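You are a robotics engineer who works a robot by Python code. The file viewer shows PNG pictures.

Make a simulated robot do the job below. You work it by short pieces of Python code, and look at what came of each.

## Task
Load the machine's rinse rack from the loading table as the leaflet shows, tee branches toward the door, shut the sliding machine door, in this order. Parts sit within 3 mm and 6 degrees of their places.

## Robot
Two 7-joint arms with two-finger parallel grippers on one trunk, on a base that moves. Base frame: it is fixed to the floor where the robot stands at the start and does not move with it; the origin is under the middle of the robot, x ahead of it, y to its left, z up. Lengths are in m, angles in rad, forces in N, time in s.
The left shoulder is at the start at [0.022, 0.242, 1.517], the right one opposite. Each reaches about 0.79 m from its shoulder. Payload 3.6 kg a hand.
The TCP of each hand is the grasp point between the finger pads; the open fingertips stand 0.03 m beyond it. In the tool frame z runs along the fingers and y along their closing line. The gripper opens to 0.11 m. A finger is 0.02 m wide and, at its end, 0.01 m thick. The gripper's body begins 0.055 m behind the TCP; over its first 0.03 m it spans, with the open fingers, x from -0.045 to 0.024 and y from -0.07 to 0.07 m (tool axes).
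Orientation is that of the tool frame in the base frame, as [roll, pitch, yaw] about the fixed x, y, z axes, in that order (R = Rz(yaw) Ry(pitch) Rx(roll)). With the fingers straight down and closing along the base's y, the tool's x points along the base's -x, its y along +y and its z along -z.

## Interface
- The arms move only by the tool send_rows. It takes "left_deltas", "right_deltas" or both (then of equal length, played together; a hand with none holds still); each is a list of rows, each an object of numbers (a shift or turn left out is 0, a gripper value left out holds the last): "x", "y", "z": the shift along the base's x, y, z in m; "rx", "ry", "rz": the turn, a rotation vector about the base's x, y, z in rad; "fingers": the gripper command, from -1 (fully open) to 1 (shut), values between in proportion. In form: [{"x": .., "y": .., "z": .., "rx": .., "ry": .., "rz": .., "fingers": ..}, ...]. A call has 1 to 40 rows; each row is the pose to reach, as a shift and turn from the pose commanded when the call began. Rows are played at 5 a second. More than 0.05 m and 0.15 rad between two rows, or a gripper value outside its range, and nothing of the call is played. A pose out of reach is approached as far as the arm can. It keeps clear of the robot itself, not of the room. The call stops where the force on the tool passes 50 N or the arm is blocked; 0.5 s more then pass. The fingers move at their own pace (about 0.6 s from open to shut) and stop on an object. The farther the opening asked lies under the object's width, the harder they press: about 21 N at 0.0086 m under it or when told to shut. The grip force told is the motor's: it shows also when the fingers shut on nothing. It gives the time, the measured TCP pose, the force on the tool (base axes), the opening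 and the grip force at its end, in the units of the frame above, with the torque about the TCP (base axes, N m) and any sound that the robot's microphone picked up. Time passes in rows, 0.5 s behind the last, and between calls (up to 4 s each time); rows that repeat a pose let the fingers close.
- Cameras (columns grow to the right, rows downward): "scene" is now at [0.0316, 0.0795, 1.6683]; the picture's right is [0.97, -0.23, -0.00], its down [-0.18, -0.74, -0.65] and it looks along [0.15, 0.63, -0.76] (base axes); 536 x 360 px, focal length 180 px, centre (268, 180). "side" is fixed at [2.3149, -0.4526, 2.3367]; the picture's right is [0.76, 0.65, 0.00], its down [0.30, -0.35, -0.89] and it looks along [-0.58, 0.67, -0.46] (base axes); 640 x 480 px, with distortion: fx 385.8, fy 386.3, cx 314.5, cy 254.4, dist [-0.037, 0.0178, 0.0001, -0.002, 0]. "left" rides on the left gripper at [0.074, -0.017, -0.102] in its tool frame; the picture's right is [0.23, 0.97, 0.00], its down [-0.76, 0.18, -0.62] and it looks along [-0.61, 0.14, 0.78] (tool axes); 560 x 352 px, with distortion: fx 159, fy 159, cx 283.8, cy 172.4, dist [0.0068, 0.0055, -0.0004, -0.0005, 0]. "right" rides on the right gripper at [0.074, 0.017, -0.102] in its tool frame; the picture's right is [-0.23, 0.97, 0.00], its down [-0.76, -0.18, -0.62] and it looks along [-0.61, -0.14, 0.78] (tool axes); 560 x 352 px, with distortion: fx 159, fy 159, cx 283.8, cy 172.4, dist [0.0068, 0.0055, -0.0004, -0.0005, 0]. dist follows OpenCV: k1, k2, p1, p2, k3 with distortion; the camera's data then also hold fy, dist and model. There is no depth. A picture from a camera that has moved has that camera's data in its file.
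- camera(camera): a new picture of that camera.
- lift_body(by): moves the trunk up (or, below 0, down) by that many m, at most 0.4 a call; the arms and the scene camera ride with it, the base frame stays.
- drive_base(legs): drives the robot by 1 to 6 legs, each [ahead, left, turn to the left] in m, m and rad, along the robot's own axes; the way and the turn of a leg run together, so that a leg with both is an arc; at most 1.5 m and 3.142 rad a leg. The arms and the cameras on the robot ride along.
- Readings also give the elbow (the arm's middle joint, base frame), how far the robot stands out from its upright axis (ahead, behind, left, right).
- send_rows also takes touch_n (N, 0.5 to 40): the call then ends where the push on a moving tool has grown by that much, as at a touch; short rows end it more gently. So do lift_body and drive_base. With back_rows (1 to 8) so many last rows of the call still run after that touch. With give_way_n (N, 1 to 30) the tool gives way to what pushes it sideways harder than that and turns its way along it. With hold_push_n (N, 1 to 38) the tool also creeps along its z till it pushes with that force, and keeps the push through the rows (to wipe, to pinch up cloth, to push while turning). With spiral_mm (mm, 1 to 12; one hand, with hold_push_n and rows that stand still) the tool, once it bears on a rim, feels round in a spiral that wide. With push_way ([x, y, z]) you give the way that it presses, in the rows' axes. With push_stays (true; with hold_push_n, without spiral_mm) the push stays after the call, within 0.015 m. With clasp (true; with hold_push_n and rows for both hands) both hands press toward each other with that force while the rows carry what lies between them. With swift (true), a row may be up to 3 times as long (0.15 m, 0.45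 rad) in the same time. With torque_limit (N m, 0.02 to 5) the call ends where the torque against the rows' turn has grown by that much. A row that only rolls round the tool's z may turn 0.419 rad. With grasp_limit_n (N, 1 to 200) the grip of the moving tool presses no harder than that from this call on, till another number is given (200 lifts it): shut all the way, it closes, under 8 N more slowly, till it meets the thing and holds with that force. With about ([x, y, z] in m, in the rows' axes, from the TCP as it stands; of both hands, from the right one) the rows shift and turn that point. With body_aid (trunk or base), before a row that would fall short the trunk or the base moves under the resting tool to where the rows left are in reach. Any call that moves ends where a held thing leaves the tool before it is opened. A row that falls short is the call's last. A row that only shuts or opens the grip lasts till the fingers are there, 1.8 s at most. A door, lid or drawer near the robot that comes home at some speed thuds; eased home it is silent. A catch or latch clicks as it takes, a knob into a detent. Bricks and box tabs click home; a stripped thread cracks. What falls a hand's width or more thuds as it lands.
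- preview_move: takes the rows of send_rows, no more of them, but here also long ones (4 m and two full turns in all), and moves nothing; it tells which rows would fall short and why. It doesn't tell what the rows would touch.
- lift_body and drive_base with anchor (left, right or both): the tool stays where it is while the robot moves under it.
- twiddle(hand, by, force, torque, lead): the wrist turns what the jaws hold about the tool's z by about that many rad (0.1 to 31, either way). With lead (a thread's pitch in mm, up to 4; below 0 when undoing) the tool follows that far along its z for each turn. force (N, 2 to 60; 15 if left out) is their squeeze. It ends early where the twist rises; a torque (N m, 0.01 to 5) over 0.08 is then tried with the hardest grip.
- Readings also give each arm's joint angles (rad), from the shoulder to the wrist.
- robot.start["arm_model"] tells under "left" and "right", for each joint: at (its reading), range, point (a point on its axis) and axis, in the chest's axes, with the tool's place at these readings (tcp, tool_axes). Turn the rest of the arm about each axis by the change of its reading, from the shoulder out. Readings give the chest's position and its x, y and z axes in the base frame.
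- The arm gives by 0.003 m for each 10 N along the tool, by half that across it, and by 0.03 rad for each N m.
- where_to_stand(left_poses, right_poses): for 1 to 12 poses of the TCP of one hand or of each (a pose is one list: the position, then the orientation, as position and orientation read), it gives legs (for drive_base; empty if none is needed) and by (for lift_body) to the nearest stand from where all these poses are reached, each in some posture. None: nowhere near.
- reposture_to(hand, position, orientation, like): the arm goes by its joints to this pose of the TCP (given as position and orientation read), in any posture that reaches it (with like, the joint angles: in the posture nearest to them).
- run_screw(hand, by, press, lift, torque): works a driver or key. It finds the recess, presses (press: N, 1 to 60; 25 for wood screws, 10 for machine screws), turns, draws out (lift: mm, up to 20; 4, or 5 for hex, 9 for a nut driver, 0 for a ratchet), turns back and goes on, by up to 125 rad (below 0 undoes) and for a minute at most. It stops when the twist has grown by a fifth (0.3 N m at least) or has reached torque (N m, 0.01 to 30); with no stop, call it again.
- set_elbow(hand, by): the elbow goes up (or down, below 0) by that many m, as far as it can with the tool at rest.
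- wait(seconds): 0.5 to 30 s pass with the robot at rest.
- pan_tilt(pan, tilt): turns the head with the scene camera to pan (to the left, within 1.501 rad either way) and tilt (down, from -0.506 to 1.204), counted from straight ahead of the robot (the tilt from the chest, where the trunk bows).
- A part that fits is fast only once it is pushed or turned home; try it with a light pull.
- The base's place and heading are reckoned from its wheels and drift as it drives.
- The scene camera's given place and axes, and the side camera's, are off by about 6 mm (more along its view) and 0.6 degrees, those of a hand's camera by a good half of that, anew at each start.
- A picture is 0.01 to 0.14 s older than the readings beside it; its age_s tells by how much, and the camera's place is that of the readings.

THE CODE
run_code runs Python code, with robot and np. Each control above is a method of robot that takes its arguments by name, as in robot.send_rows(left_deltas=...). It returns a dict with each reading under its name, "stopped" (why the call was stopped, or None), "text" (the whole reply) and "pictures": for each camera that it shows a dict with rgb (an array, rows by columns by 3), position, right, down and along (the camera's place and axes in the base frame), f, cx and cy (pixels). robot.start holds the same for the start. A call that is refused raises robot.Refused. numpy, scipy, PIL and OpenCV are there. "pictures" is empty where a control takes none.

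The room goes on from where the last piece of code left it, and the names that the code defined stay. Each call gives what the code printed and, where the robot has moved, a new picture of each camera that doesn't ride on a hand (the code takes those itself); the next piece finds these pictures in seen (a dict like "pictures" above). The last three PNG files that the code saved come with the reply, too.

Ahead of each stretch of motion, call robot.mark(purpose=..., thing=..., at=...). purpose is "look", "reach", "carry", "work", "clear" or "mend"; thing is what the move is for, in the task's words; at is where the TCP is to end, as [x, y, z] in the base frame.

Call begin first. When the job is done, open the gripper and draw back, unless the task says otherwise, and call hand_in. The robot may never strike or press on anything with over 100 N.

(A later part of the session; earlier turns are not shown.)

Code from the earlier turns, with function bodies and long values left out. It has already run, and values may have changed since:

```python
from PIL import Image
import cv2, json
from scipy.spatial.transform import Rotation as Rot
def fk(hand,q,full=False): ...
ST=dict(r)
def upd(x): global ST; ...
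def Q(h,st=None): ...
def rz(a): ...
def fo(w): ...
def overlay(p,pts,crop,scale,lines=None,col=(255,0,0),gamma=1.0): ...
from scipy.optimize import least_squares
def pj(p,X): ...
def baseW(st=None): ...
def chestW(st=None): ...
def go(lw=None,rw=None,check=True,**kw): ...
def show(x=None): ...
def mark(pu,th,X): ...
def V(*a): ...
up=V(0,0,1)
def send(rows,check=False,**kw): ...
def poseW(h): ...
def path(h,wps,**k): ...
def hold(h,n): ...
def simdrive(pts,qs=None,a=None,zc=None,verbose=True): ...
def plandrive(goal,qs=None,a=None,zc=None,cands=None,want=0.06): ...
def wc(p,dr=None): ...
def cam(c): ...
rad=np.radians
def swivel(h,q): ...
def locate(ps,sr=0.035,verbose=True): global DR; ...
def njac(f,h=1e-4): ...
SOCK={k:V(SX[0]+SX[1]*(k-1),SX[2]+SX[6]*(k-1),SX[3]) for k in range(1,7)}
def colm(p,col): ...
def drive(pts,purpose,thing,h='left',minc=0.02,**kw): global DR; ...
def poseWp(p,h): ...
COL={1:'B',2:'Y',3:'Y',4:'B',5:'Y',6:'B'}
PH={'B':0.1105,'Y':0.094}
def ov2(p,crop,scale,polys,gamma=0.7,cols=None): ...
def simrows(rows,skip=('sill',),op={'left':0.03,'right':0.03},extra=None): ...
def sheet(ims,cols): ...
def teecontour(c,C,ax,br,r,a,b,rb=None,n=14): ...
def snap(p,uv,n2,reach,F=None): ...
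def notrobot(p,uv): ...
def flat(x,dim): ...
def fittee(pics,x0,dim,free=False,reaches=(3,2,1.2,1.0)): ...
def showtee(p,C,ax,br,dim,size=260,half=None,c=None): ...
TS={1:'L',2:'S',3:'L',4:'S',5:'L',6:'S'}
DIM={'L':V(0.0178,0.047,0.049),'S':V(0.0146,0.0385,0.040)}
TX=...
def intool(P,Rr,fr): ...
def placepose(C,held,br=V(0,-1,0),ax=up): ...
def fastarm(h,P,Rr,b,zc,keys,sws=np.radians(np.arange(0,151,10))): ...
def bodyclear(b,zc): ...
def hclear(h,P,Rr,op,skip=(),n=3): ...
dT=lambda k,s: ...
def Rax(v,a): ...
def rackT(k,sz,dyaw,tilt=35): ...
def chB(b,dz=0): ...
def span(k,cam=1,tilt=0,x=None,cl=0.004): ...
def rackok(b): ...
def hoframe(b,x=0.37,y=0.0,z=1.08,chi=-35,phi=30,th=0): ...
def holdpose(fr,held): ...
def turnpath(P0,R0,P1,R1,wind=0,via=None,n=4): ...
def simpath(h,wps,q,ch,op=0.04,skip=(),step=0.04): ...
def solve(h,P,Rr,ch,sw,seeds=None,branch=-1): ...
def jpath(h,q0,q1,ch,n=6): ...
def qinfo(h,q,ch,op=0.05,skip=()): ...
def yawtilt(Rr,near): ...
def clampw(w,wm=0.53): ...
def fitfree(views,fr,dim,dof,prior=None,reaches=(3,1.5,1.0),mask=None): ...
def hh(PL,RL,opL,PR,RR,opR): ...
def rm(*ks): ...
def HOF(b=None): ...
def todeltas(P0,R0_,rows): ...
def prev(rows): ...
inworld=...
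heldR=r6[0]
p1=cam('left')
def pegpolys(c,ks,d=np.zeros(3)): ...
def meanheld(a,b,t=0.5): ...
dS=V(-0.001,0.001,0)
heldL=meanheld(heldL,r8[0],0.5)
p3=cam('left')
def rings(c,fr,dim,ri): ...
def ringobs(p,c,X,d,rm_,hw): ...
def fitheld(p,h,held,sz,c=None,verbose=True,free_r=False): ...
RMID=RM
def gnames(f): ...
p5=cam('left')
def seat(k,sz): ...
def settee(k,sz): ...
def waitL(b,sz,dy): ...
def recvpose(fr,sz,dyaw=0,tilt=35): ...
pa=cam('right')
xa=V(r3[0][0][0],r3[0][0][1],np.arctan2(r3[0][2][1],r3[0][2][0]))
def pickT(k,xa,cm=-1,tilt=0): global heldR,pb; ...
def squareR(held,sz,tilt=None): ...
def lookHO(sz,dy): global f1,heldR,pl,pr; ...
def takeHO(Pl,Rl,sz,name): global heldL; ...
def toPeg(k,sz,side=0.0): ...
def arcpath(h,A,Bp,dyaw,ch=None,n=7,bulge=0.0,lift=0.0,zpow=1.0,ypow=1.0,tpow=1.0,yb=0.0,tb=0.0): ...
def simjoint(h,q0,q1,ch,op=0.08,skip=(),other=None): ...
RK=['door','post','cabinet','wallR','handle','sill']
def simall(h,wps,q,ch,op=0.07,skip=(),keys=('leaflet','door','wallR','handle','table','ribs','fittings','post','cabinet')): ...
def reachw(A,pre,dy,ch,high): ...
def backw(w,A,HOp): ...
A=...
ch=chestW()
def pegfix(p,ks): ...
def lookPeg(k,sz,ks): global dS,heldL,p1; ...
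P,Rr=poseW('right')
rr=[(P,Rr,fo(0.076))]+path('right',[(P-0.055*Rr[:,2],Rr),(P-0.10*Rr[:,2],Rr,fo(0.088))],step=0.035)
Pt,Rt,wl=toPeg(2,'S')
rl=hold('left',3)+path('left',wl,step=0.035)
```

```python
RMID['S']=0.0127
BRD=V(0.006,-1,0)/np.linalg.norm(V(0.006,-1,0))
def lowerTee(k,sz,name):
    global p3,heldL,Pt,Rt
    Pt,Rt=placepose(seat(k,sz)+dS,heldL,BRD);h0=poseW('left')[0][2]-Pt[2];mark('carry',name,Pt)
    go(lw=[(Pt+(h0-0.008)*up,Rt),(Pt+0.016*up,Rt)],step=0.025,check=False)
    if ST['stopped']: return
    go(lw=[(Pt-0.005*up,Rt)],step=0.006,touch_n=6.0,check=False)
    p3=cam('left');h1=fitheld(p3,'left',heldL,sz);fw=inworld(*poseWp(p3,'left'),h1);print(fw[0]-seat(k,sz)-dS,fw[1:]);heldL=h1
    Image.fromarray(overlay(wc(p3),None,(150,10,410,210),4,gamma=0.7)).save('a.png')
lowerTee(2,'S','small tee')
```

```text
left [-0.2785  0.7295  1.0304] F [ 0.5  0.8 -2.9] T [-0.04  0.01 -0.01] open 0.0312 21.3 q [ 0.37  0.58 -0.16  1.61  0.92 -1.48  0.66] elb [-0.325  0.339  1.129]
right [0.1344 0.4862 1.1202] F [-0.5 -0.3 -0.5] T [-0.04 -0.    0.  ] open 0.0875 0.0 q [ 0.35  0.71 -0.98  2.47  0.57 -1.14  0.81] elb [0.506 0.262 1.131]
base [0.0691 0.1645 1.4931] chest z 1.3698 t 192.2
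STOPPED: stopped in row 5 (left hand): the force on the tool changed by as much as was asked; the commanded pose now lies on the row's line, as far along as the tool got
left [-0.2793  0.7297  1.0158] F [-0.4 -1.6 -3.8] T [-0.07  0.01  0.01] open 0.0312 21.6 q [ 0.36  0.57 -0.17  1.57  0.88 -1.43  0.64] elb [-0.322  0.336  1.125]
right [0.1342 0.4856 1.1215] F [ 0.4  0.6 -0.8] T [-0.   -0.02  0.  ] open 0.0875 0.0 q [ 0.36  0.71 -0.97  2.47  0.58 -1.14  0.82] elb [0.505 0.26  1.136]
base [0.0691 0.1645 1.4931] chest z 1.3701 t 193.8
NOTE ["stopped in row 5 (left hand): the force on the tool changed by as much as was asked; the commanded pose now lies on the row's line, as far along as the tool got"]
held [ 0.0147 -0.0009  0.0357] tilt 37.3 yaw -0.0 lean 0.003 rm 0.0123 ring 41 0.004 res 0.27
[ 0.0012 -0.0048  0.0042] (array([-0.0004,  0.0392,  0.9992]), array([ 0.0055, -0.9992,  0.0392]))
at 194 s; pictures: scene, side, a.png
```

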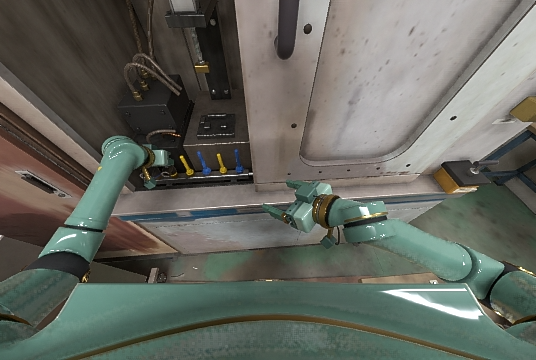

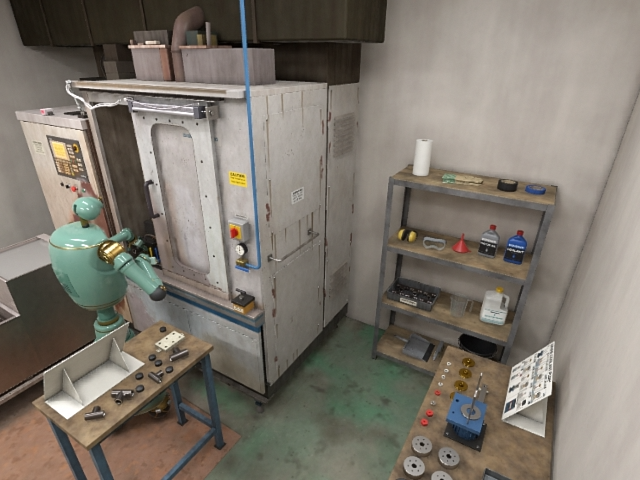

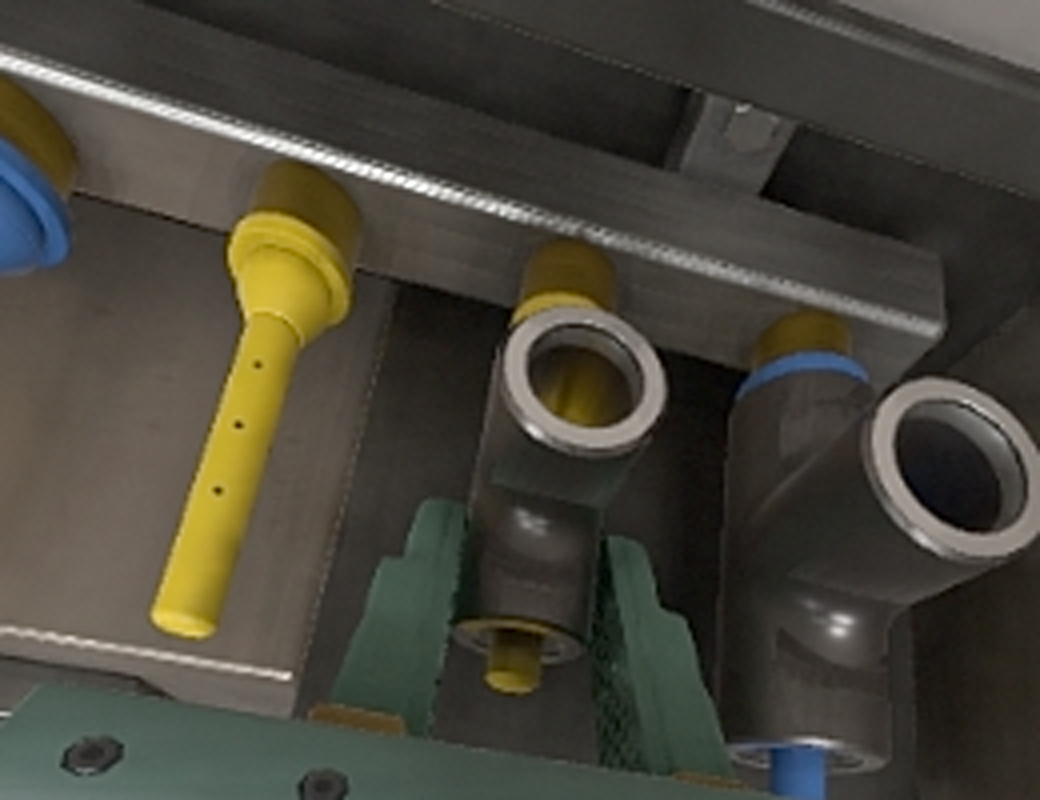

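```python
def fitseated(pics,k,sz,yaw0=0.0,verbose=True):
    """tee on its peg: shift u,w,z, yaw, and two leans"""
    dim=DIM[sz];x=V(0,0.001,0,yaw0,0,0)
    def frm(x):
        M=Rot.from_rotvec([x[4],x[5],0]).as_matrix()@rz(x[3]);base=seat(k,sz)-dim[1]*up+x[:3];return base+dim[1]*M@up,M@up,M@V(0,-1,0)
    for reach,hw in ((3,0.007),(1.5,0.0055),(1,0.005)):
        C,ax,br=frm(x);M=np.array([ax,br,np.cross(ax,br)]);ob=[]
        for p in pics:
            c=wc(p);X,N=teecontour(c,C,ax,br,*dim,n=18);uv=pj(c,X)[0];n2=pj(c,X+0.0005*N)[0]-uv;n2/=np.linalg.norm(n2,axis=1)[:,None]
            q,ok=snap(p,uv,n2,reach);L=(X-C)@M.T;ok&=notrobot(p,uv)&(L[:,1]<dim[2]-0.002);ob.append((c,L[ok],q[ok],n2[ok],1))
            for d,t,l in ((br,dim[2],V(0,dim[2],0)),(ax,dim[1],V(dim[1],0,0))):
                v=np.array(c['position'])-(C+t*d)
                if v@d/np.linalg.norm(v)<0.4: continue
                ro=ringobs(p,c,C+t*d,d,RMID[sz],hw)
                if len(ro)>10: ob.append((c,l+RMID[sz]*np.array([o[0] for o in ro])@M.T,np.array([o[1] for o in ro]),np.array([o[2] for o in ro]),2))
        def f(x):
            C,ax,br=frm(x);M=np.array([ax,br,np.cross(ax,br)])
            return np.concatenate([w_*((pj(c,C+L@M)[0]-q)*n2).sum(1) for c,L,q,n2,w_ in ob if len(L)]+[(x-V(0,0.001,0,0,0,0))/V(.002,.0015,.003,.5,.01,.01)])
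        s_=least_squares(f,x,jac=njac(f),loss='soft_l1',f_scale=0.4,x_scale=V(.001,.001,.001,.02,.02,.02));x=s_.x
    if verbose: print('tee',k,'shift',np.round(x[:3],4),'yaw',round(np.degrees(x[3]),1),'lean',np.round(np.degrees(x[4:]),1),'res',round(float(np.median(np.abs(s_.fun))),2),len(s_.fun))
    return frm(x)
def leave(k,sz,name,nxt,op):
    global p5
    settee(k,sz);P,Rr=poseW('left');bk=rz(yawtilt(Rr,1.5)[0])@V(-1,0,0);mark('clear',name,nxt[0])
    rl=[(P,Rr,fo(2*DIM[sz][0]+0.016))]+path('left',[(P-0.045*Rr[:,2],Rr),(P+0.09*bk+V(0,0,0.075),Rr),nxt+(fo(op),)],step=0.035)
    return rl
nxt=waitL(baseW(),'L',0);rl=leave(2,'S','small tee',nxt,0.056);simrows({'left':rl},op={'left':0.047,'right':0.088},skip=('sill','peg2','R2','R2b'))
send({'left':rl[:4]},check=True)
p5=cam('left');c5=cam('scene')
fs=[fitseated([p5],k,sz) for k,sz in ((1,'L'),(2,'S'))];print(pegfix(p5,(3,4)))
c=wc(p5);Image.fromarray(ov2(c,(170,0,450,200),4,rings(c,fs[0],DIM['L'],0.0133)[:4]+rings(c,fs[1],DIM['S'],0.0106)[:4])).save('a.png')
```

```text
pair 0.078 [(0.011, 'R1', 'left', 'hand', 0), (0.014, 'R1b', 'left', 'hand', 0), (0.022, 'block', 'left', 'hand', 0), (0.024, 'peg1', 'left', 'hand', 0), (0.024, 'peg3', 'left', 'hand', 0)]
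left [-0.2808  0.6834  1.0659] F [ 0.2  0.4 -0.6] T [ 0.02 -0.    0.02] open 0.0462 0.1 q [ 0.25  0.66 -0.08  1.86  1.02 -1.64  0.8 ] elb [-0.349  0.307  1.13 ]
right [0.1344 0.4859 1.1214] F [-0.1 -0.8 -0.4] T [-0.02  0.    0.02] open 0.0875 0.0 q [ 0.36  0.71 -0.97  2.47  0.58 -1.14  0.82] elb [0.505 0.26  1.136]
base [0.0691 0.1645 1.4931] chest z 1.3702 t 195.9
tee 1 shift [ 0.0025 -0.0022  0.0013] yaw 0.2 lean [-0.3 -0. ] res 0.23 115
tee 2 shift [ 0.0014 -0.001   0.0013] yaw -0.5 lean [-0.3 -0.3] res 0.31 166
(array([0.0009, 0.0029, 0.    ]), 0.36, 55)
at 196 s; pictures: scene, side, a.png
```

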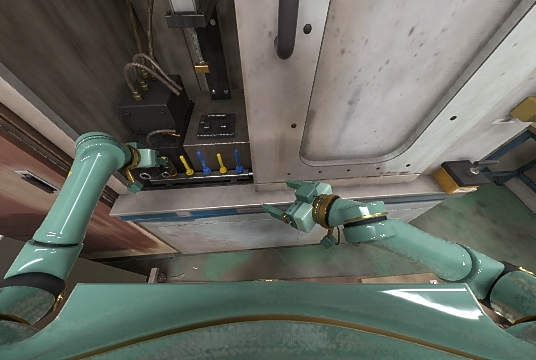

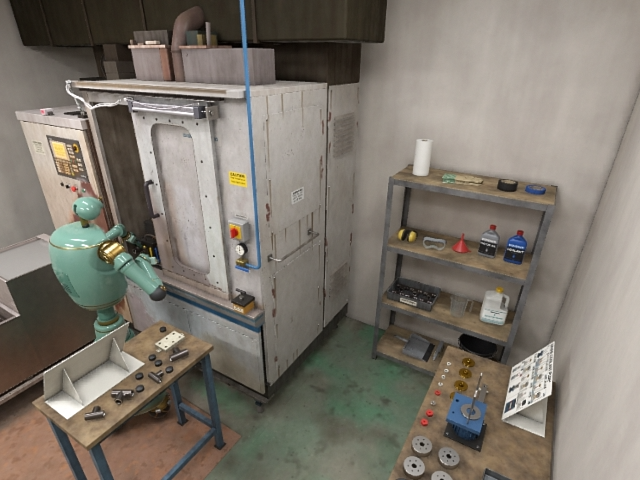

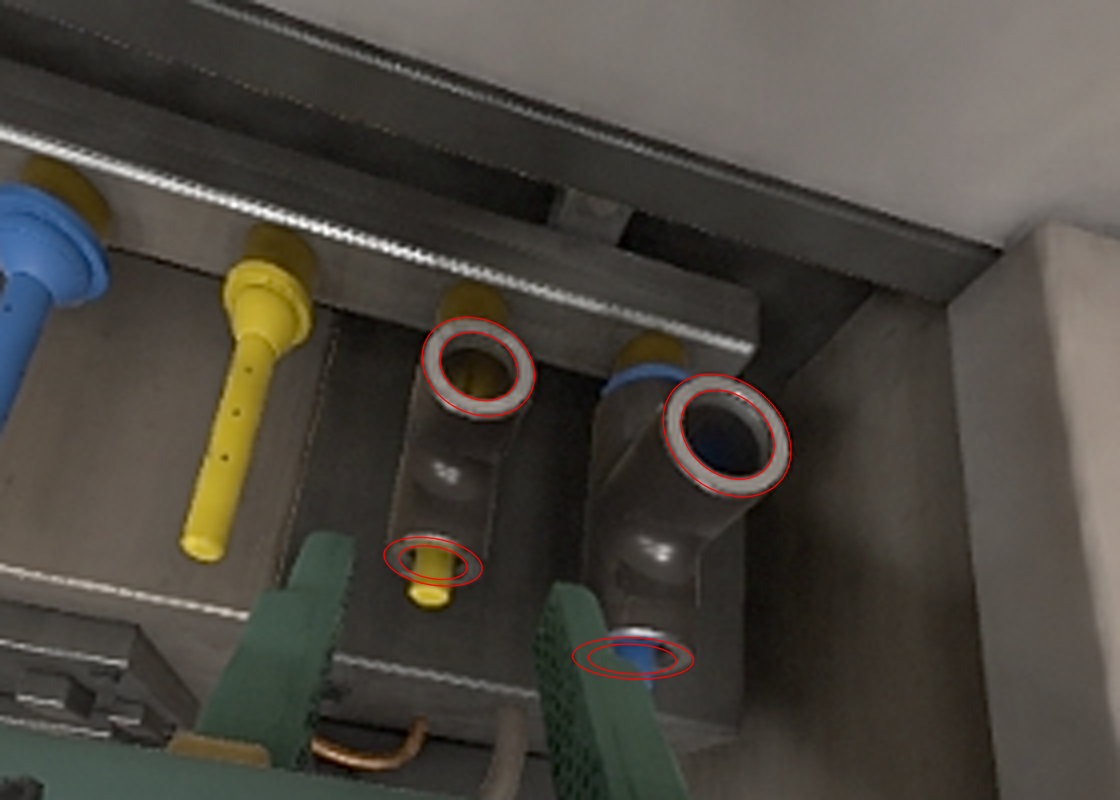

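```python
def trips(b,dz,q0,ks,verbose=True,variants=((1,),)):
    ch=chB(b,dz);fr=hoframe(b,0.40,0.03,1.06+dz,-40,30);q=q0
    for k in ks:
        Pk,Rk,fk_=span(k,-1);HOp=holdpose(fr,intool(Pk,Rk,fk_));a=fk('right',q);A_=(ch[0]+ch[1]@a[0],ch[1]@a[1])
        dy={3:71,4:-2,6:51}[k]-np.degrees(b[2])-50
        w=clampw(reachw(A_,(Pk+0.065*up,Rk),dy,ch,k>3),0.51);q,t=simall('right',w+[(Pk,Rk)],q,ch);A2=(HOp[0]-0.10*HOp[1][:,2],HOp[1]);q,t2=simall('right',[w[-1]]+backw(w,A_,HOp),q,ch);print('   T',k,t,'|',t2)
        q,_=simall('right',[A2],q,ch)
for b,dz in [((0.17,0.09,76),0.0),((0.17,0.09,76),0.07),((0.18,0.06,72),0.07),((0.17,0.09,70),0.07),((0.18,0.06,66),0.10),((0.17,0.09,72),0.12)]:
    b=V(b[0],b[1],rad(b[2]));print(np.round(b,2),dz,round(bodyclear(b,1.37+dz),3),[fastarm('left',*rackT(k,sz,dy),b,1.37+dz,RK) for k,sz,dy in [(3,'S',0),(6,'L',-17)]]);trips(b,dz,Q('right'),(3,4))
```

```text
[0.17 0.09 1.33] 0.0 0.049 [(0.16, 50, 55, np.float64(0.508)), (0.058, 50, 60, np.float64(0.484))]
   T 3 n18 e0.000 mg0.04 J4 dq0.11 (0.043, 'leaflet', 'upper') sw134 J5-7 [ 1.4 -0.7  0.6] | n20 e0.000 mg0.07 J4 dq0.12 (0.048, 'leaflet', 'upper') sw41 J5-7 [ 0.5 -1.   0.7]
   T 4 n22 e0.009 mg0.02 J4 dq0.20 (0.034, 'leaflet', 'upper') sw170 J5-7 [ 2.3 -0.1  0.6] | n24 e0.254 mg0.02 J1 dq0.38 (0.05, 'leaflet', 'hand') sw126 J5-7 [ 0.  -1.3  2.5]
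[0.17 0.09 1.33] 0.07 0.049 [(0.16, 50, 44, np.float64(0.539)), (0.058, 50, 49, np.float64(0.514))]
   T 3 n18 e0.000 mg0.04 J4 dq0.13 (0.075, 'leaflet', 'upper') sw129 J5-7 [ 1.4 -0.7  0.5] | n20 e0.000 mg0.09 J4 dq0.12 (0.077, 'leaflet', 'upper') sw42 J5-7 [ 0.5 -1.   0.7]
   T 4 n22 e0.002 mg0.02 J5 dq0.35 (0.05, 'leaflet', 'hand') sw174 J5-7 [ 2.8 -0.1  0.2] | n24 e0.254 mg0.02 J1 dq0.32 (0.05, 'leaflet', 'hand') sw126 J5-7 [ 2.5  1.3 -1.4]
[0.18 0.06 1.26] 0.07 0.058 [(0.16, 50, 42, np.float64(0.556)), (0.058, 50, 47, np.float64(0.527))]
   T 3 n17 e0.000 mg0.04 J4 dq0.13 (0.045, 'leaflet', 'upper') sw111 J5-7 [ 1.4 -0.9  0.5] | n19 e0.000 mg0.09 J4 dq0.12 (0.031, 'leaflet', 'upper') sw42 J5-7 [ 0.5 -1.   0.7]
   T 4 n22 e0.000 mg0.02 J4 dq0.16 (0.035, 'leaflet', 'upper') sw153 J5-7 [ 1.7 -0.3  1.2] | n23 e0.000 mg0.02 J4 dq0.18 (0.016, 'leaflet', 'upper') sw40 J5-7 [ 0.5 -1.   0.6]
[0.17 0.09 1.22] 0.07 0.046 [(0.16, 50, 46, np.float64(0.523)), (0.058, 50, 51, np.float64(0.494))]
   T 3 n17 e0.000 mg0.04 J4 dq0.13 (0.046, 'leaflet', 'upper') sw114 J5-7 [ 1.4 -0.9  0.5] | n19 e0.000 mg0.09 J4 dq0.12 (0.042, 'leaflet', 'upper') sw42 J5-7 [ 0.5 -1.   0.7]
   T 4 n22 e0.000 mg0.02 J4 dq0.16 (0.037, 'leaflet', 'upper') sw155 J5-7 [ 1.9 -0.3  1. ] | n23 e0.000 mg0.03 J4 dq0.17 (0.023, 'leaflet', 'upper') sw40 J5-7 [ 0.5 -1.   0.6]
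[0.18 0.06 1.15] 0.1 0.07 [(0.16, 50, 39, np.float64(0.557)), (0.058, 50, 44, np.float64(0.523))]
   T 3 n16 e0.000 mg0.04 J4 dq0.15 (0.064, 'leaflet', 'upper') sw97 J5-7 [ 1.4 -1.   0.4] | n18 e0.000 mg0.10 J4 dq0.14 (0.032, 'leaflet', 'upper') sw43 J5-7 [ 0.5 -1.   0.7]
   T 4 n21 e0.000 mg0.03 J4 dq0.19 (0.05, 'leaflet', 'hand') sw126 J5-7 [ 1.6 -0.7  1.2] | n22 e0.000 mg0.04 J4 dq0.20 (0.027, 'leaflet', 'upper') sw42 J5-7 [ 0.5 -1.   0.7]
[0.17 0.09 1.26] 0.12 0.048 [(0.16, 50, 36, np.float64(0.555)), (0.058, 50, 42, np.float64(0.527))]
   T 3 n18 e0.000 mg0.04 J4 dq0.16 (0.082, 'leaflet', 'hand') sw116 J5-7 [ 1.4 -0.7  0.3] | n20 e0.000 mg0.11 J4 dq0.15 (0.082, 'leaflet', 'hand') sw43 J5-7 [ 0.5 -1.   0.7]
   T 4 n22 e0.000 mg0.03 J4 dq0.21 (0.05, 'leaflet', 'hand') sw148 J5-7 [ 2.  -0.4  0.8] | n23 e0.000 mg0.05 J4 dq0.22 (0.051, 'leaflet', 'hand') sw41 J5-7 [ 0.5 -1.   0.7]
at 196 s; pictures: none, as the robot has not moved
```

```python
nxt=waitL(baseW(),'L',-15)
mark('clear','small tee',nxt[0]);P,Rr=poseW('left')
go(lw=[(P+V(0.04,-0.07,0.03),Rr),nxt+(fo(0.056),)],step=0.04)
mark('reach','large tee',poseW('right')[0]+0.12*up)
upd(robot.lift_body(by=0.12));show()
_cP,_cR=chestW();_b=baseW();CHO=rz(-_b[2])@(_cP-np.r_[_b[:2],0]);CHR=rz(-_b[2])@_cR;print(CHO,np.round(CHR,3))
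def HOF(b=None): return hoframe(baseW() if b is None else b,0.40,0.03,ST['chest position'][2]-0.31,-40,30)
def trips(b,q0,ks):
    ch=chB(b);fr=HOF(b);q=q0
    for k in ks:
        Pk,Rk,fk_=span(k,-1);HOp=holdpose(fr,intool(Pk,Rk,fk_));a=fk('right',q);A_=(ch[0]+ch[1]@a[0],ch[1]@a[1])
        dy={3:71,4:-2,6:51}[k]-np.degrees(b[2])-50
        w=clampw(reachw(A_,(Pk+0.065*up,Rk),dy,ch,k>3),0.51);q,t=simall('right',w+[(Pk,Rk)],q,ch);A2=(HOp[0]-0.06*HOp[1][:,2],HOp[1]);q,t2=simall('right',[w[-1]]+backw(w,A_,HOp),q,ch);print('   T',k,t,'|',t2)
        q,_=simall('right',[A2],q,ch)
for b in [(0.17,0.09,68),(0.175,0.08,68),(0.17,0.09,64)]:
    b=V(b[0],b[1],rad(b[2]));print(b,simdrive([b],verbose=False)[:2]);trips(b,Q('right'),(3,4))
```

```text
left [0.0024 0.5761 1.1383] F [-0.4 -0.8 -0.2] T [-0.02  0.02  0.02] open 0.0562 0.1 q [ 0.44  0.46 -0.35  1.98  1.89 -1.82  0.53] elb [-0.289  0.361  1.116]
right [0.1344 0.4859 1.1215] F [-0.   0.5  0. ] T [-0.01 -0.01 -0.05] open 0.0875 0.1 q [ 0.36  0.71 -0.97  2.47  0.57 -1.14  0.82] elb [0.507 0.261 1.134]
base [0.0691 0.1645 1.4931] chest z 1.3715 t 199.6
left [-0.0002  0.5763  1.2567] F [-0.3 -0.5  0.6] T [ 0.06 -0.03  0.01] open 0.0562 0.1 q [ 0.72  0.79 -0.84  1.94  1.93 -1.27  0.35] elb [-0.362  0.386  1.323]
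right [0.1343 0.4853 1.241 ] F [ 0.5 -0.9 -0.2] T [-0.02  0.   -0.01] open 0.0875 0.0 q [ 0.27  0.66 -0.88  2.44  0.64 -1.15  0.71] elb [0.495 0.237 1.238]
base [0.0691 0.1645 1.4931] chest z 1.4902 t 201.6
[ 0.001  -0.0013  1.4902] [[ 1.    -0.005  0.008]
 [ 0.005  1.     0.   ]
 [-0.008 -0.     1.   ]]
[0.17   0.09   1.1868] [(-0.021, 'handle', 'left', 'wrist', (0.17, 0.09, 1.19)), (0.007, 'door', 'left', 'hand', (0.11, 0.14, 1.37))]
   T 3 n17 e0.000 mg0.07 J4 dq0.17 (0.066, 'leaflet', 'upper') sw100 J5-7 [ 1.4 -0.9  0.3] | n19 e0.000 mg0.14 J4 dq0.16 (0.055, 'leaflet', 'upper') sw37 J5-7 [ 0.5 -1.   0.6]
   T 4 n22 e0.000 mg0.19 J4 dq0.26 (0.05, 'leaflet', 'hand') sw116 J5-7 [ 1.6 -0.8  1. ] | n23 e0.261 mg0.02 J1 dq0.19 (0.05, 'leaflet', 'hand') sw126 J5-7 [ 0.  -1.2  2.5]
[0.175  0.08   1.1868] [(-0.015, 'handle', 'left', 'wrist', (0.18, 0.08, 1.19)), (0.01, 'door', 'left', 'hand', (0.11, 0.14, 1.39))]
   T 3 n17 e0.000 mg0.07 J4 dq0.17 (0.065, 'leaflet', 'upper') sw98 J5-7 [ 1.3 -1.   0.3] | n19 e0.000 mg0.14 J4 dq0.16 (0.051, 'leaflet', 'upper') sw37 J5-7 [ 0.5 -1.   0.6]
   T 4 n22 e0.000 mg0.19 J4 dq0.23 (0.048, 'leaflet', 'upper') sw112 J5-7 [ 1.5 -0.8  1.1] | n22 e0.261 mg0.02 J1 dq0.18 (0.051, 'leaflet', 'hand') sw126 J5-7 [ 0.  -1.2  2.5]
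[0.17  0.09  1.117] [(-0.036, 'handle', 'left', 'wrist', (0.17, 0.09, 1.13)), (0.002, 'door', 'left', 'hand', (0.11, 0.14, 1.35))]
   T 3 n17 e0.000 mg0.07 J4 dq0.17 (0.061, 'leaflet', 'fore') sw93 J5-7 [ 1.3 -1.   0.3] | n18 e0.000 mg0.14 J4 dq0.16 (0.049, 'leaflet', 'upper') sw38 J5-7 [ 0.5 -1.   0.6]
   T 4 n21 e0.000 mg0.20 J4 dq0.18 (0.046, 'leaflet', 'upper') sw103 J5-7 [ 1.5 -0.9  1. ] | n22 e0.000 mg0.20 J4 dq0.17 (0.045, 'leaflet', 'upper') sw38 J5-7 [ 0.5 -1.   0.6]
at 202 s; pictures: scene, side
```

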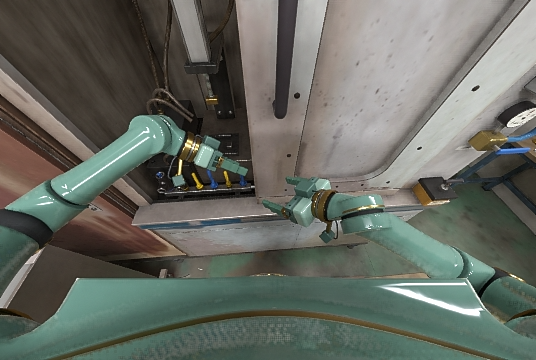

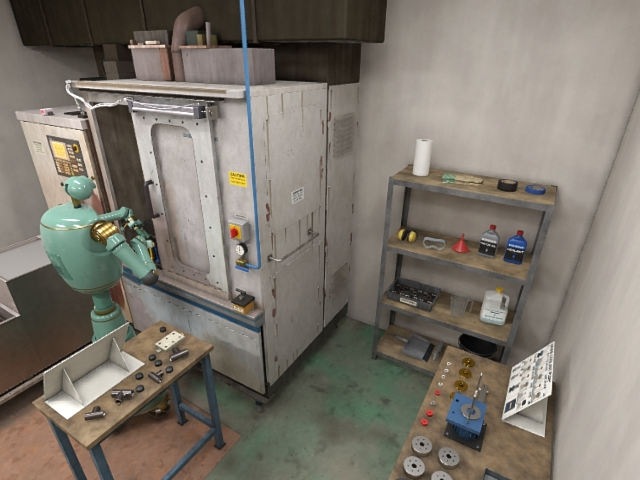

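```python
def HOF(b=None): return hoframe(baseW() if b is None else b,0.375,0.03,1.10,-36,28)
nxt=waitL(baseW(),'L',-15);qL,t=simpath('left',[nxt],Q('left'),chestW(),0.056);print(nxt[0],t)
for b in [(0.17,0.085,68),(0.17,0.085,72)]:
    b=V(b[0],b[1],rad(b[2]));print(b,simdrive([b],{'left':qL,'right':Q('right')},verbose=False)[:3]);trips(b,Q('right'),(3,4))
    ch=chB(b);Pl,Rl=recvpose(HOF(b),'L',-15);q,t=simall('left',[(Pl,Rl)],qL,ch);print(t)
    T_,R_=rackT(6,'L',-15);bk=rz(rad(75))@V(-1,0,0);q,t=simall('left',[(T_+0.12*up+0.10*bk+V(-0.02,0,0),R_),(T_+0.115*up,R_),(T_,R_)],q,ch,0.04);print(t)
```

```text
[-0.0011  0.5437  1.1786] n 4 err 0.0000 mg 0.52 J4 |J6|min 1.09 dq 0.09 [(0.048, 'door', 'hand')] [(0.186, 'cabinet', 'fore')] q [ 0.5   0.8  -0.85  2.    1.64 -1.09  0.31] sw 62
[0.17   0.085  1.1868] [(0.038, 'leg0', 'body', 'base', (0.11, 0.14, 1.39)), (0.044, 'door', 'left', 'hand', (0.11, 0.14, 1.39)), (0.055, 'handle', 'left', 'wrist', (0.17, 0.08, 1.19))]
   T 3 n17 e0.000 mg0.07 J4 dq0.17 (0.065, 'leaflet', 'upper') sw99 J5-7 [ 1.4 -0.9  0.3] | n20 e0.000 mg0.14 J4 dq0.19 (0.04, 'leaflet', 'upper') sw38 J5-7 [ 0.4 -0.6  0.4]
   T 4 n22 e0.000 mg0.08 J1 dq0.29 (0.042, 'leaflet', 'upper') sw112 J5-7 [ 1.5 -0.8  1. ] | n23 e0.373 mg0.02 J1 dq0.19 (0.05, 'leaflet', 'hand') sw132 J5-7 [-0.2 -1.5  2.6]
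n3 e0.000 mg0.52 J4 dq0.08 (0.065, 'handle', 'wrist') sw56 J5-7 [ 1.5 -1.1  0.3]
n22 e0.000 mg0.36 J4 dq0.14 (0.021, 'door', 'hand') sw63 J5-7 [ 0.8 -0.9  0.7]
[0.17   0.085  1.2566] [(0.036, 'leg0', 'body', 'base', (0.14, 0.11, 1.34)), (0.049, 'door', 'left', 'hand', (0.11, 0.14, 1.4)), (0.063, 'bar0', 'body', 'base', (0.14, 0.11, 1.33))]
   T 3 n18 e0.000 mg0.07 J4 dq0.16 (0.072, 'leaflet', 'upper') sw108 J5-7 [ 1.4 -0.9  0.3] | n20 e0.000 mg0.13 J4 dq0.19 (0.05, 'leaflet', 'upper') sw38 J5-7 [ 0.4 -0.6  0.4]
   T 4 n22 e0.000 mg0.08 J1 dq0.40 (0.042, 'leaflet', 'upper') sw107 J5-7 [ 1.5 -0.9  1. ] | n23 e0.373 mg0.02 J1 dq0.24 (0.05, 'leaflet', 'hand') sw132 J5-7 [-0.2 -1.5  2.6]
n3 e0.000 mg0.52 J4 dq0.08 (0.077, 'handle', 'wrist') sw56 J5-7 [ 1.5 -1.1  0.3]
n20 e0.000 mg0.42 J4 dq0.16 (0.021, 'door', 'hand') sw60 J5-7 [ 0.8 -0.9  0.6]
at 202 s; pictures: none, as the robot has not moved
```

```python
def HOF(b=None): return hoframe(baseW() if b is None else b,0.385,0.03,1.12,-40,30)
nxt=waitL(baseW(),'L',-15);qL,t=simpath('left',[nxt],Q('left'),chestW(),0.056);print(nxt[0],t)
for b in [(0.17,0.07,64),(0.17,0.07,60),(0.18,0.06,56),(0.15,0.07,62)]:
    b=V(b[0],b[1],rad(b[2]));print(b,simdrive([b],{'left':qL,'right':Q('right')},verbose=False)[:3]);trips(b,Q('right'),(3,4))
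    ch=chB(b);Pl,Rl=recvpose(HOF(b),'L',-15);q,t=simall('left',[(Pl,Rl)],qL,ch);print(t)
    T_,R_=rackT(6,'L',-15);bk=rz(rad(75))@V(-1,0,0);q,t=simall('left',[(T_+0.12*up+0.12*bk+V(-0.02,0,0),R_),(T_+0.115*up,R_),(T_,R_)],q,ch,0.04);print(t)
```

```text
[-0.0018  0.5604  1.1966] n 3 err 0.0000 mg 0.57 J4 |J6|min 1.18 dq 0.07 [(0.047, 'door', 'hand')] [(0.185, 'cabinet', 'fore')] q [ 0.58  0.78 -0.84  1.91  1.83 -1.18  0.23] sw 62
[0.17  0.07  1.117] [(0.023, 'handle', 'left', 'wrist', (0.16, 0.08, 1.15)), (0.024, 'door', 'left', 'hand', (0.1, 0.14, 1.38)), (0.042, 'leg0', 'body', 'base', (0.1, 0.14, 1.38))]
   T 3 n16 e0.000 mg0.07 J4 dq0.18 (0.056, 'leaflet', 'fore') sw88 J5-7 [ 1.3 -1.   0.3] | n19 e0.000 mg0.15 J4 dq0.16 (0.038, 'leaflet', 'upper') sw36 J5-7 [ 0.4 -0.8  0.5]
   T 4 n21 e0.000 mg0.29 J4 dq0.18 (0.039, 'leaflet', 'upper') sw90 J5-7 [ 1.4 -1.   1.1] | n22 e0.000 mg0.28 J4 dq0.17 (0.037, 'leaflet', 'upper') sw37 J5-7 [ 0.4 -0.8  0.6]
n3 e0.000 mg0.60 J4 dq0.07 (0.04, 'handle', 'wrist') sw56 J5-7 [ 1.7 -1.1  0.2]
n24 e0.000 mg0.33 J4 dq0.16 (0.021, 'door', 'hand') sw69 J5-7 [ 0.9 -0.8  0.7]
[0.17   0.07   1.0472] [(0.016, 'handle', 'left', 'wrist', (0.16, 0.09, 1.12)), (0.019, 'door', 'left', 'hand', (0.11, 0.14, 1.34)), (0.043, 'leg0', 'body', 'base', (0.1, 0.15, 1.38))]
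   T 3 n16 e0.000 mg0.07 J4 dq0.18 (0.048, 'leaflet', 'fore') sw82 J5-7 [ 1.3 -1.1  0.2] | n18 e0.000 mg0.15 J4 dq0.17 (0.041, 'leaflet', 'upper') sw36 J5-7 [ 0.4 -0.8  0.5]
   T 4 n21 e0.000 mg0.30 J4 dq0.18 (0.042, 'leaflet', 'upper') sw81 J5-7 [ 1.3 -1.1  1. ] | n21 e0.000 mg0.29 J4 dq0.18 (0.04, 'leaflet', 'upper') sw36 J5-7 [ 0.4 -0.8  0.5]
n3 e0.000 mg0.60 J4 dq0.07 (0.04, 'handle', 'wrist') sw56 J5-7 [ 1.7 -1.1  0.2]
n25 e0.000 mg0.27 J4 dq0.24 (0.021, 'door', 'hand') sw82 J5-7 [ 0.8 -0.7  0.9]
[0.18   0.06   0.9774] [(0.013, 'handle', 'left', 'wrist', (0.16, 0.09, 1.11)), (0.017, 'door', 'left', 'hand', (0.11, 0.14, 1.34)), (0.043, 'leg0', 'body', 'base', (0.1, 0.15, 1.39))]
   T 3 n15 e0.000 mg0.07 J4 dq0.19 (0.041, 'leaflet', 'fore') sw75 J5-7 [ 1.3 -1.1  0.2] | n17 e0.000 mg0.15 J4 dq0.18 (0.039, 'leaflet', 'upper') sw36 J5-7 [ 0.4 -0.8  0.5]
   T 4 n20 e0.000 mg0.30 J4 dq0.18 (0.035, 'leaflet', 'fore') sw72 J5-7 [ 1.2 -1.2  1.1] | n21 e0.000 mg0.29 J4 dq0.17 (0.039, 'leaflet', 'upper') sw36 J5-7 [ 0.4 -0.8  0.5]
n3 e0.000 mg0.60 J4 dq0.07 (0.06, 'handle', 'wrist') sw56 J5-7 [ 1.7 -1.1  0.2]
n27 e0.000 mg0.23 J4 dq0.30 (0.021, 'door', 'hand') sw102 J5-7 [ 0.8 -0.6  1.1]
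[0.15   0.07   1.0821] [(0.023, 'handle', 'left', 'wrist', (0.14, 0.08, 1.12)), (0.024, 'door', 'left', 'hand', (0.1, 0.14, 1.37)), (0.047, 'leg0', 'body', 'base', (0.09, 0.14, 1.39))]
   T 3 n17 e0.000 mg0.07 J4 dq0.18 (0.047, 'leaflet', 'fore') sw84 J5-7 [ 1.4 -1.1  0.1] | n19 e0.000 mg0.16 J4 dq0.18 (0.049, 'leaflet', 'upper') sw36 J5-7 [ 0.4 -0.8  0.5]
   T 4 n21 e0.000 mg0.30 J4 dq0.19 (0.044, 'leaflet', 'fore') sw84 J5-7 [ 1.4 -1.1  1. ] | n22 e0.000 mg0.30 J4 dq0.18 (0.049, 'leaflet', 'upper') sw36 J5-7 [ 0.4 -0.8  0.5]
n3 e0.000 mg0.60 J4 dq0.07 (0.039, 'handle', 'wrist') sw56 J5-7 [ 1.7 -1.1  0.2]
n23 e0.000 mg0.30 J4 dq0.19 (0.021, 'door', 'hand') sw69 J5-7 [ 0.8 -0.9  0.8]
at 202 s; pictures: none, as the robot has not moved
```

```python
mark('reach','large tee',nxt[0]);go(lw=[nxt],step=0.03)
S2=V(0.155,0.06,rad(64))
m=plandrive(S2,cands=[None]+[V(u,w_,rad(a)) for u in (0.075,0.09,0.11) for w_ in (0.08,0.10,0.12) for a in (76,82)],want=0.045)
drive([m,S2] if m is not None else [S2],'reach','large tee',h='right',minc=0.03)
ps=[cam('left'),cam('right'),cam('scene')]
locate(ps)
c=wc(ps[2]);Image.fromarray(ov2(c,(0,0,536,360),2,pegpolys(c,range(3,7)))).save('a.png')
Image.fromarray(sheet([showtee(ps[2],*flat(TX[3],DIM['L']),DIM['L'],size=400,half=30)],1)).save('b.png')
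```

```text
left [-0.0007  0.5605  1.1978] F [0.1 0.1 0.2] T [-0.01 -0.04  0.01] open 0.0562 0.0 q [ 0.57  0.78 -0.85  1.91  1.82 -1.17  0.22] elb [-0.361  0.363  1.297]
right [0.1335 0.4869 1.2414] F [0.8 0.8 0. ] T [-0.01 -0.01 -0.01] open 0.0875 0.1 q [ 0.27  0.66 -0.88  2.44  0.64 -1.16  0.71] elb [0.495 0.237 1.238]
base [0.0691 0.1645 1.4931] chest z 1.4902 t 202.7
(np.float64(-0.6045621281175494), array([0.11  , 0.12  , 1.4312]), (0.037, 'handle', 'left', 'wrist', (0.15, 0.07, 1.14)))
(np.float64(-0.6034249440694744), array([0.11  , 0.1   , 1.3265]), (0.037, 'handle', 'left', 'wrist', (0.15, 0.06, 1.13)))
(np.float64(-0.6034249440694744), array([0.11  , 0.1   , 1.4312]), (0.037, 'handle', 'left', 'wrist', (0.15, 0.06, 1.13)))
(np.float64(-0.6023879524027317), array([0.09  , 0.12  , 1.4312]), (0.037, 'handle', 'left', 'wrist', (0.15, 0.06, 1.13)))
   (0.037, 'handle', 'left', 'wrist', (0.15, 0.07, 1.14)) (0.044, 'leg0', 'body', 'base', (0.1, 0.13, 1.44))
left [0.2356 0.4533 1.1964] F [0.3 0.2 0.8] T [ 0.03 -0.    0.01] open 0.0562 0.1 q [ 0.57  0.78 -0.85  1.91  1.82 -1.17  0.22] elb [-0.174  0.401  1.297]
right [0.3342 0.3335 1.2419] F [ 0.2  0.2 -0.2] T [-0.   -0.03 -0.02] open 0.0875 0.1 q [ 0.27  0.66 -0.88  2.44  0.64 -1.16  0.71] elb [ 0.576 -0.026  1.244]
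base [0.1579 0.0608 1.1176] chest z 1.4896 t 205.2
fix: base [0.159  0.0628 1.1123] shift [ 0.0011  0.002  -0.0054] inl 24 / 67 med 0.83 {'ltable': 7, 'stable': 10, 'sdoor': 7}
at 205 s; pictures: scene, side, a.png, b.png
```

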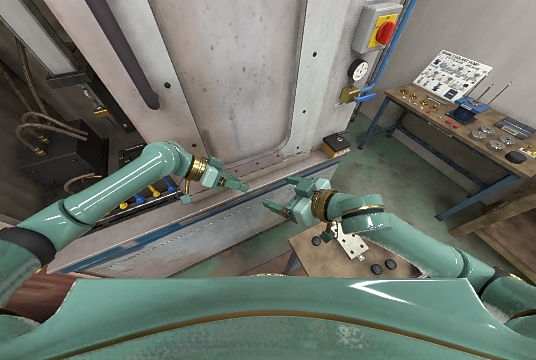

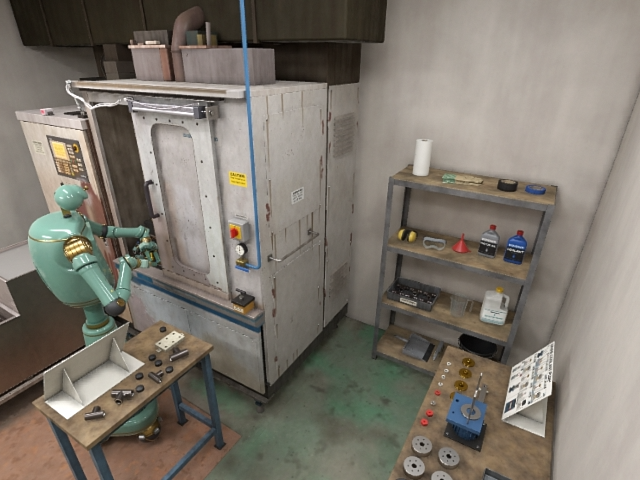

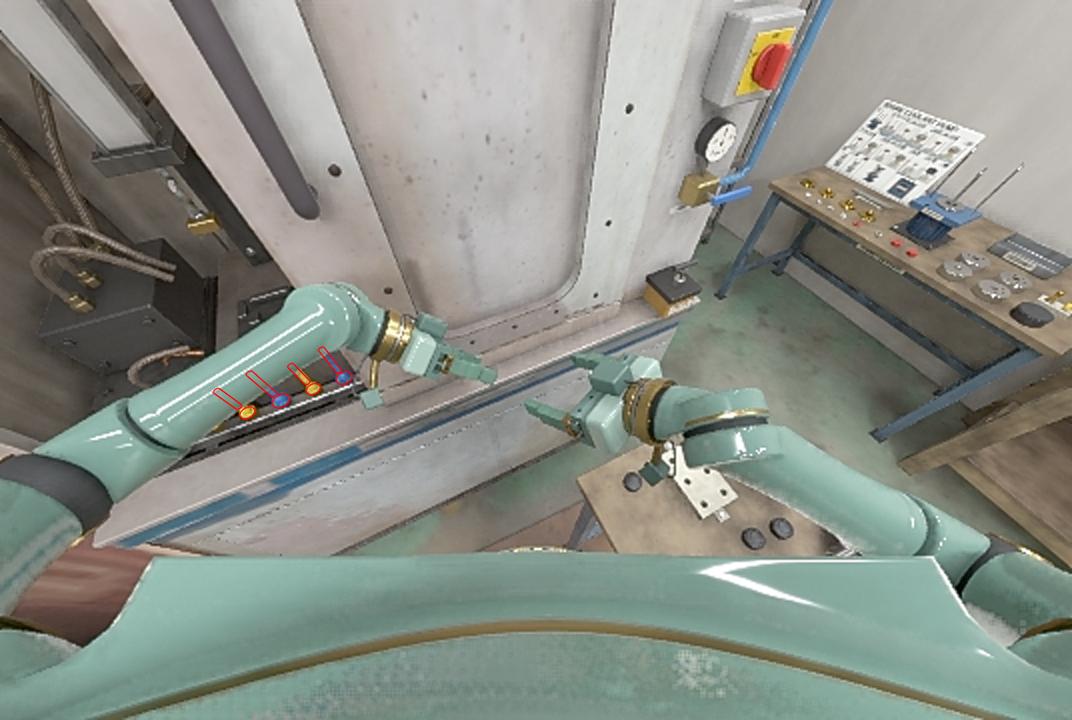

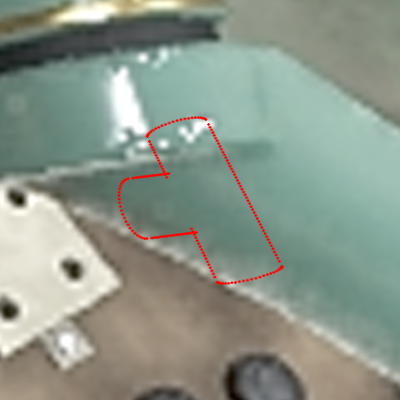

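```python
def reachT(k,dy,name,op,high=False,run=True):
    global pa,xa,wOut
    Pk,Rk,fk_=span(k,-1);A_=poseW('right');wOut=clampw(reachw(A_,(Pk+0.065*up,Rk),dy,chestW(),high),0.51)
    q,t=simall('right',wOut+[(Pk,Rk)],Q('right'),chestW(),op);print(t,hclear('right',Pk,Rk,op,skip=('table',)))
    if not run: return
    mark('reach',name,Pk);go(rw=[x+(fo(op),) for x in wOut],astep=0.14)
    lookT(k)
def lookT(k):
    global pa,xa
    dim=DIM[TS[k]];pa=cam('right');r_=fittee([pa],TX[k],dim,reaches=(5,3,1.5,1));print(r_,TX[k]);xa=r_[0][:3]
    Image.fromarray(showtee(pa,*flat(xa,dim),dim,size=600,half=70)).save('a.png')
reachT(3,-45,'large tee',0.088)
```

```text
n17 e0.000 mg0.07 J4 dq0.18 (0.05, 'leaflet', 'fore') sw85 J5-7 [ 1.4 -1.1  0.2] [(0.01, 'T3', 'f2'), (0.011, 'T3b', 'f1'), (0.019, 'plate', 'f1')]
left [0.2378 0.4559 1.1993] F [0.1 0.1 0.7] T [0.01 0.03 0.  ] open 0.0562 0.1 q [ 0.58  0.78 -0.85  1.92  1.83 -1.17  0.22] elb [-0.172  0.407  1.299]
right [0.7254 0.1567 0.9605] F [0.  0.1 0.2] T [-0.01 -0.02 -0.01] open 0.0875 0.1 q [ 0.31  0.98 -0.83  1.28  1.41 -1.2   0.4 ] elb [ 0.638 -0.068  1.309]
base [0.1589 0.0631 1.1143] chest z 1.4898 t 208.7
(array([0.7459, 0.1486, 2.7894, 0.0183, 0.047 , 0.0497]), 0.05, 101) [0.7426 0.151  2.8073]
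at 209 s; pictures: scene, side, a.png
```

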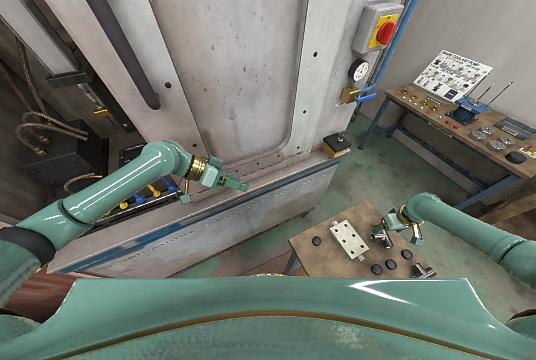

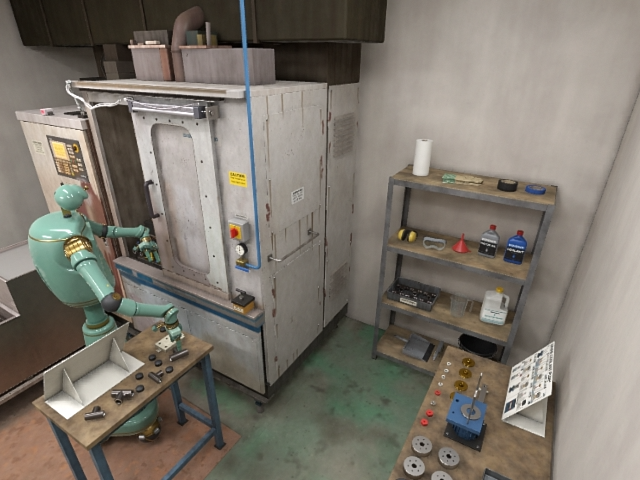

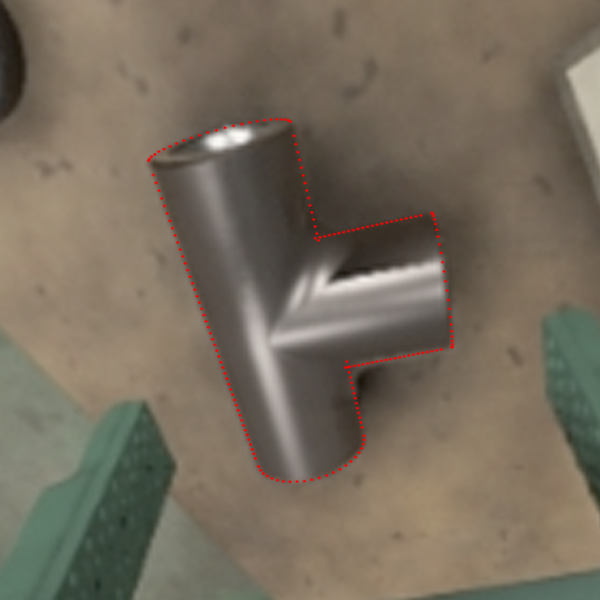

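```python
def carryHO(sz,name,high=False,run=True):
    global rr
    P,Rr=poseW('right');Ph,Rh=holdpose(HOF(),squareR(heldR,sz));A_=(Ph-0.03*Rh[:,2],Rh);y0=yawtilt(Rr,0)[0];y1=yawtilt(Rh,baseW()[2]+0.87)[0]
    w=clampw(reachw(A_,(P+0.055*up,Rr),DY,chestW(),high),0.51);w=[w[-1]]+backw(w,A_,(Ph,Rh))
    print(simall('right',w,Q('right'),chestW(),0.07)[1]);rr=path('right',w,astep=0.14);simrows({'right':rr},op={'left':0.056,'right':0.07},skip=('table',));t=prev({'right':rr});print(t)
    if run and t.startswith('every'): mark('carry',name,Ph);send({'right':rr})
pickT(3,xa);DY=-45
if abs(ST['right_opening']-0.0688)<0.002:
    carryHO('L','large tee');Pl,Rl=lookHO('L',-15)
```

```text
left [0.2379 0.456  1.1992] F [-0.7  0.1  0.5] T [ 0.01 -0.01 -0.01] open 0.0562 0.0 q [ 0.58  0.78 -0.85  1.92  1.83 -1.17  0.22] elb [-0.172  0.407  1.299]
right [0.7308 0.1541 0.8922] F [0.  0.  0.6] T [-0.02  0.02 -0.1 ] open 0.0685 21.6 q [ 0.35  0.78 -0.83  0.9   1.37 -1.05  0.15] elb [ 0.604 -0.026  1.27 ]
base [0.1589 0.0631 1.1143] chest z 1.4898 t 211.0
(array([-0.0001, -0.016 ,  0.0149]), array([-1.    , -0.0022, -0.002 ]), array([-0.0022,  1.    , -0.0006])) (array([-0.0002,  0.0002,  0.    ,  0.    ,  0.    , -0.0003,  0.    ,  0.    ,  0.    ]), 0.24, 118)
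n17 e0.000 mg0.47 J4 dq0.17 (0.044, 'leaflet', 'upper') sw34 J5-7 [ 0.4 -0.8  0.5]
pair 0.045 [(0.033, 'plate', 'right', 'hand', 0), (0.044, 'leaflet', 'right', 'upper', 14), (0.059, 'C4', 'right', 'hand', 0), (0.082, 'C3', 'right', 'hand', 0), (0.089, 'C2', 'right', 'hand', 0)]
every row is in reach
left [0.2379 0.4563 1.1992] F [ 0.1 -0.1  1.3] T [-0.01  0.01 -0.04] open 0.0562 0.0 q [ 0.58  0.78 -0.85  1.92  1.83 -1.17  0.22] elb [-0.172  0.407  1.299]
right [0.2945 0.4031 1.129 ] F [-0.4 -0.2 -5.1] T [-0.06 -0.   -0.02] open 0.0686 21.1 q [ 0.24  0.4  -0.97  1.95  0.41 -0.81  0.47] elb [0.508 0.005 1.203]
base [0.1589 0.0631 1.1143] chest z 1.4898 t 214.8
in right (array([ 0.0005,  0.    , -0.0004,  0.    , -0.0128,  0.    ,  0.    ,  0.    ,  0.    ]), 0.24, 117)
left sees (array([-0.0013, -0.0026,  0.0006,  0.    ,  0.    ,  0.    ,  0.    ,  0.    ,  0.    ]), 0.24, 92)
[0.2867 0.4404 1.1599] [(0.015, 'f1', 'f2')] [(0.094, 'door', 'neck'), (0.115, 'wallR', 'neck')]
at 215 s; pictures: scene, side, a.png
```

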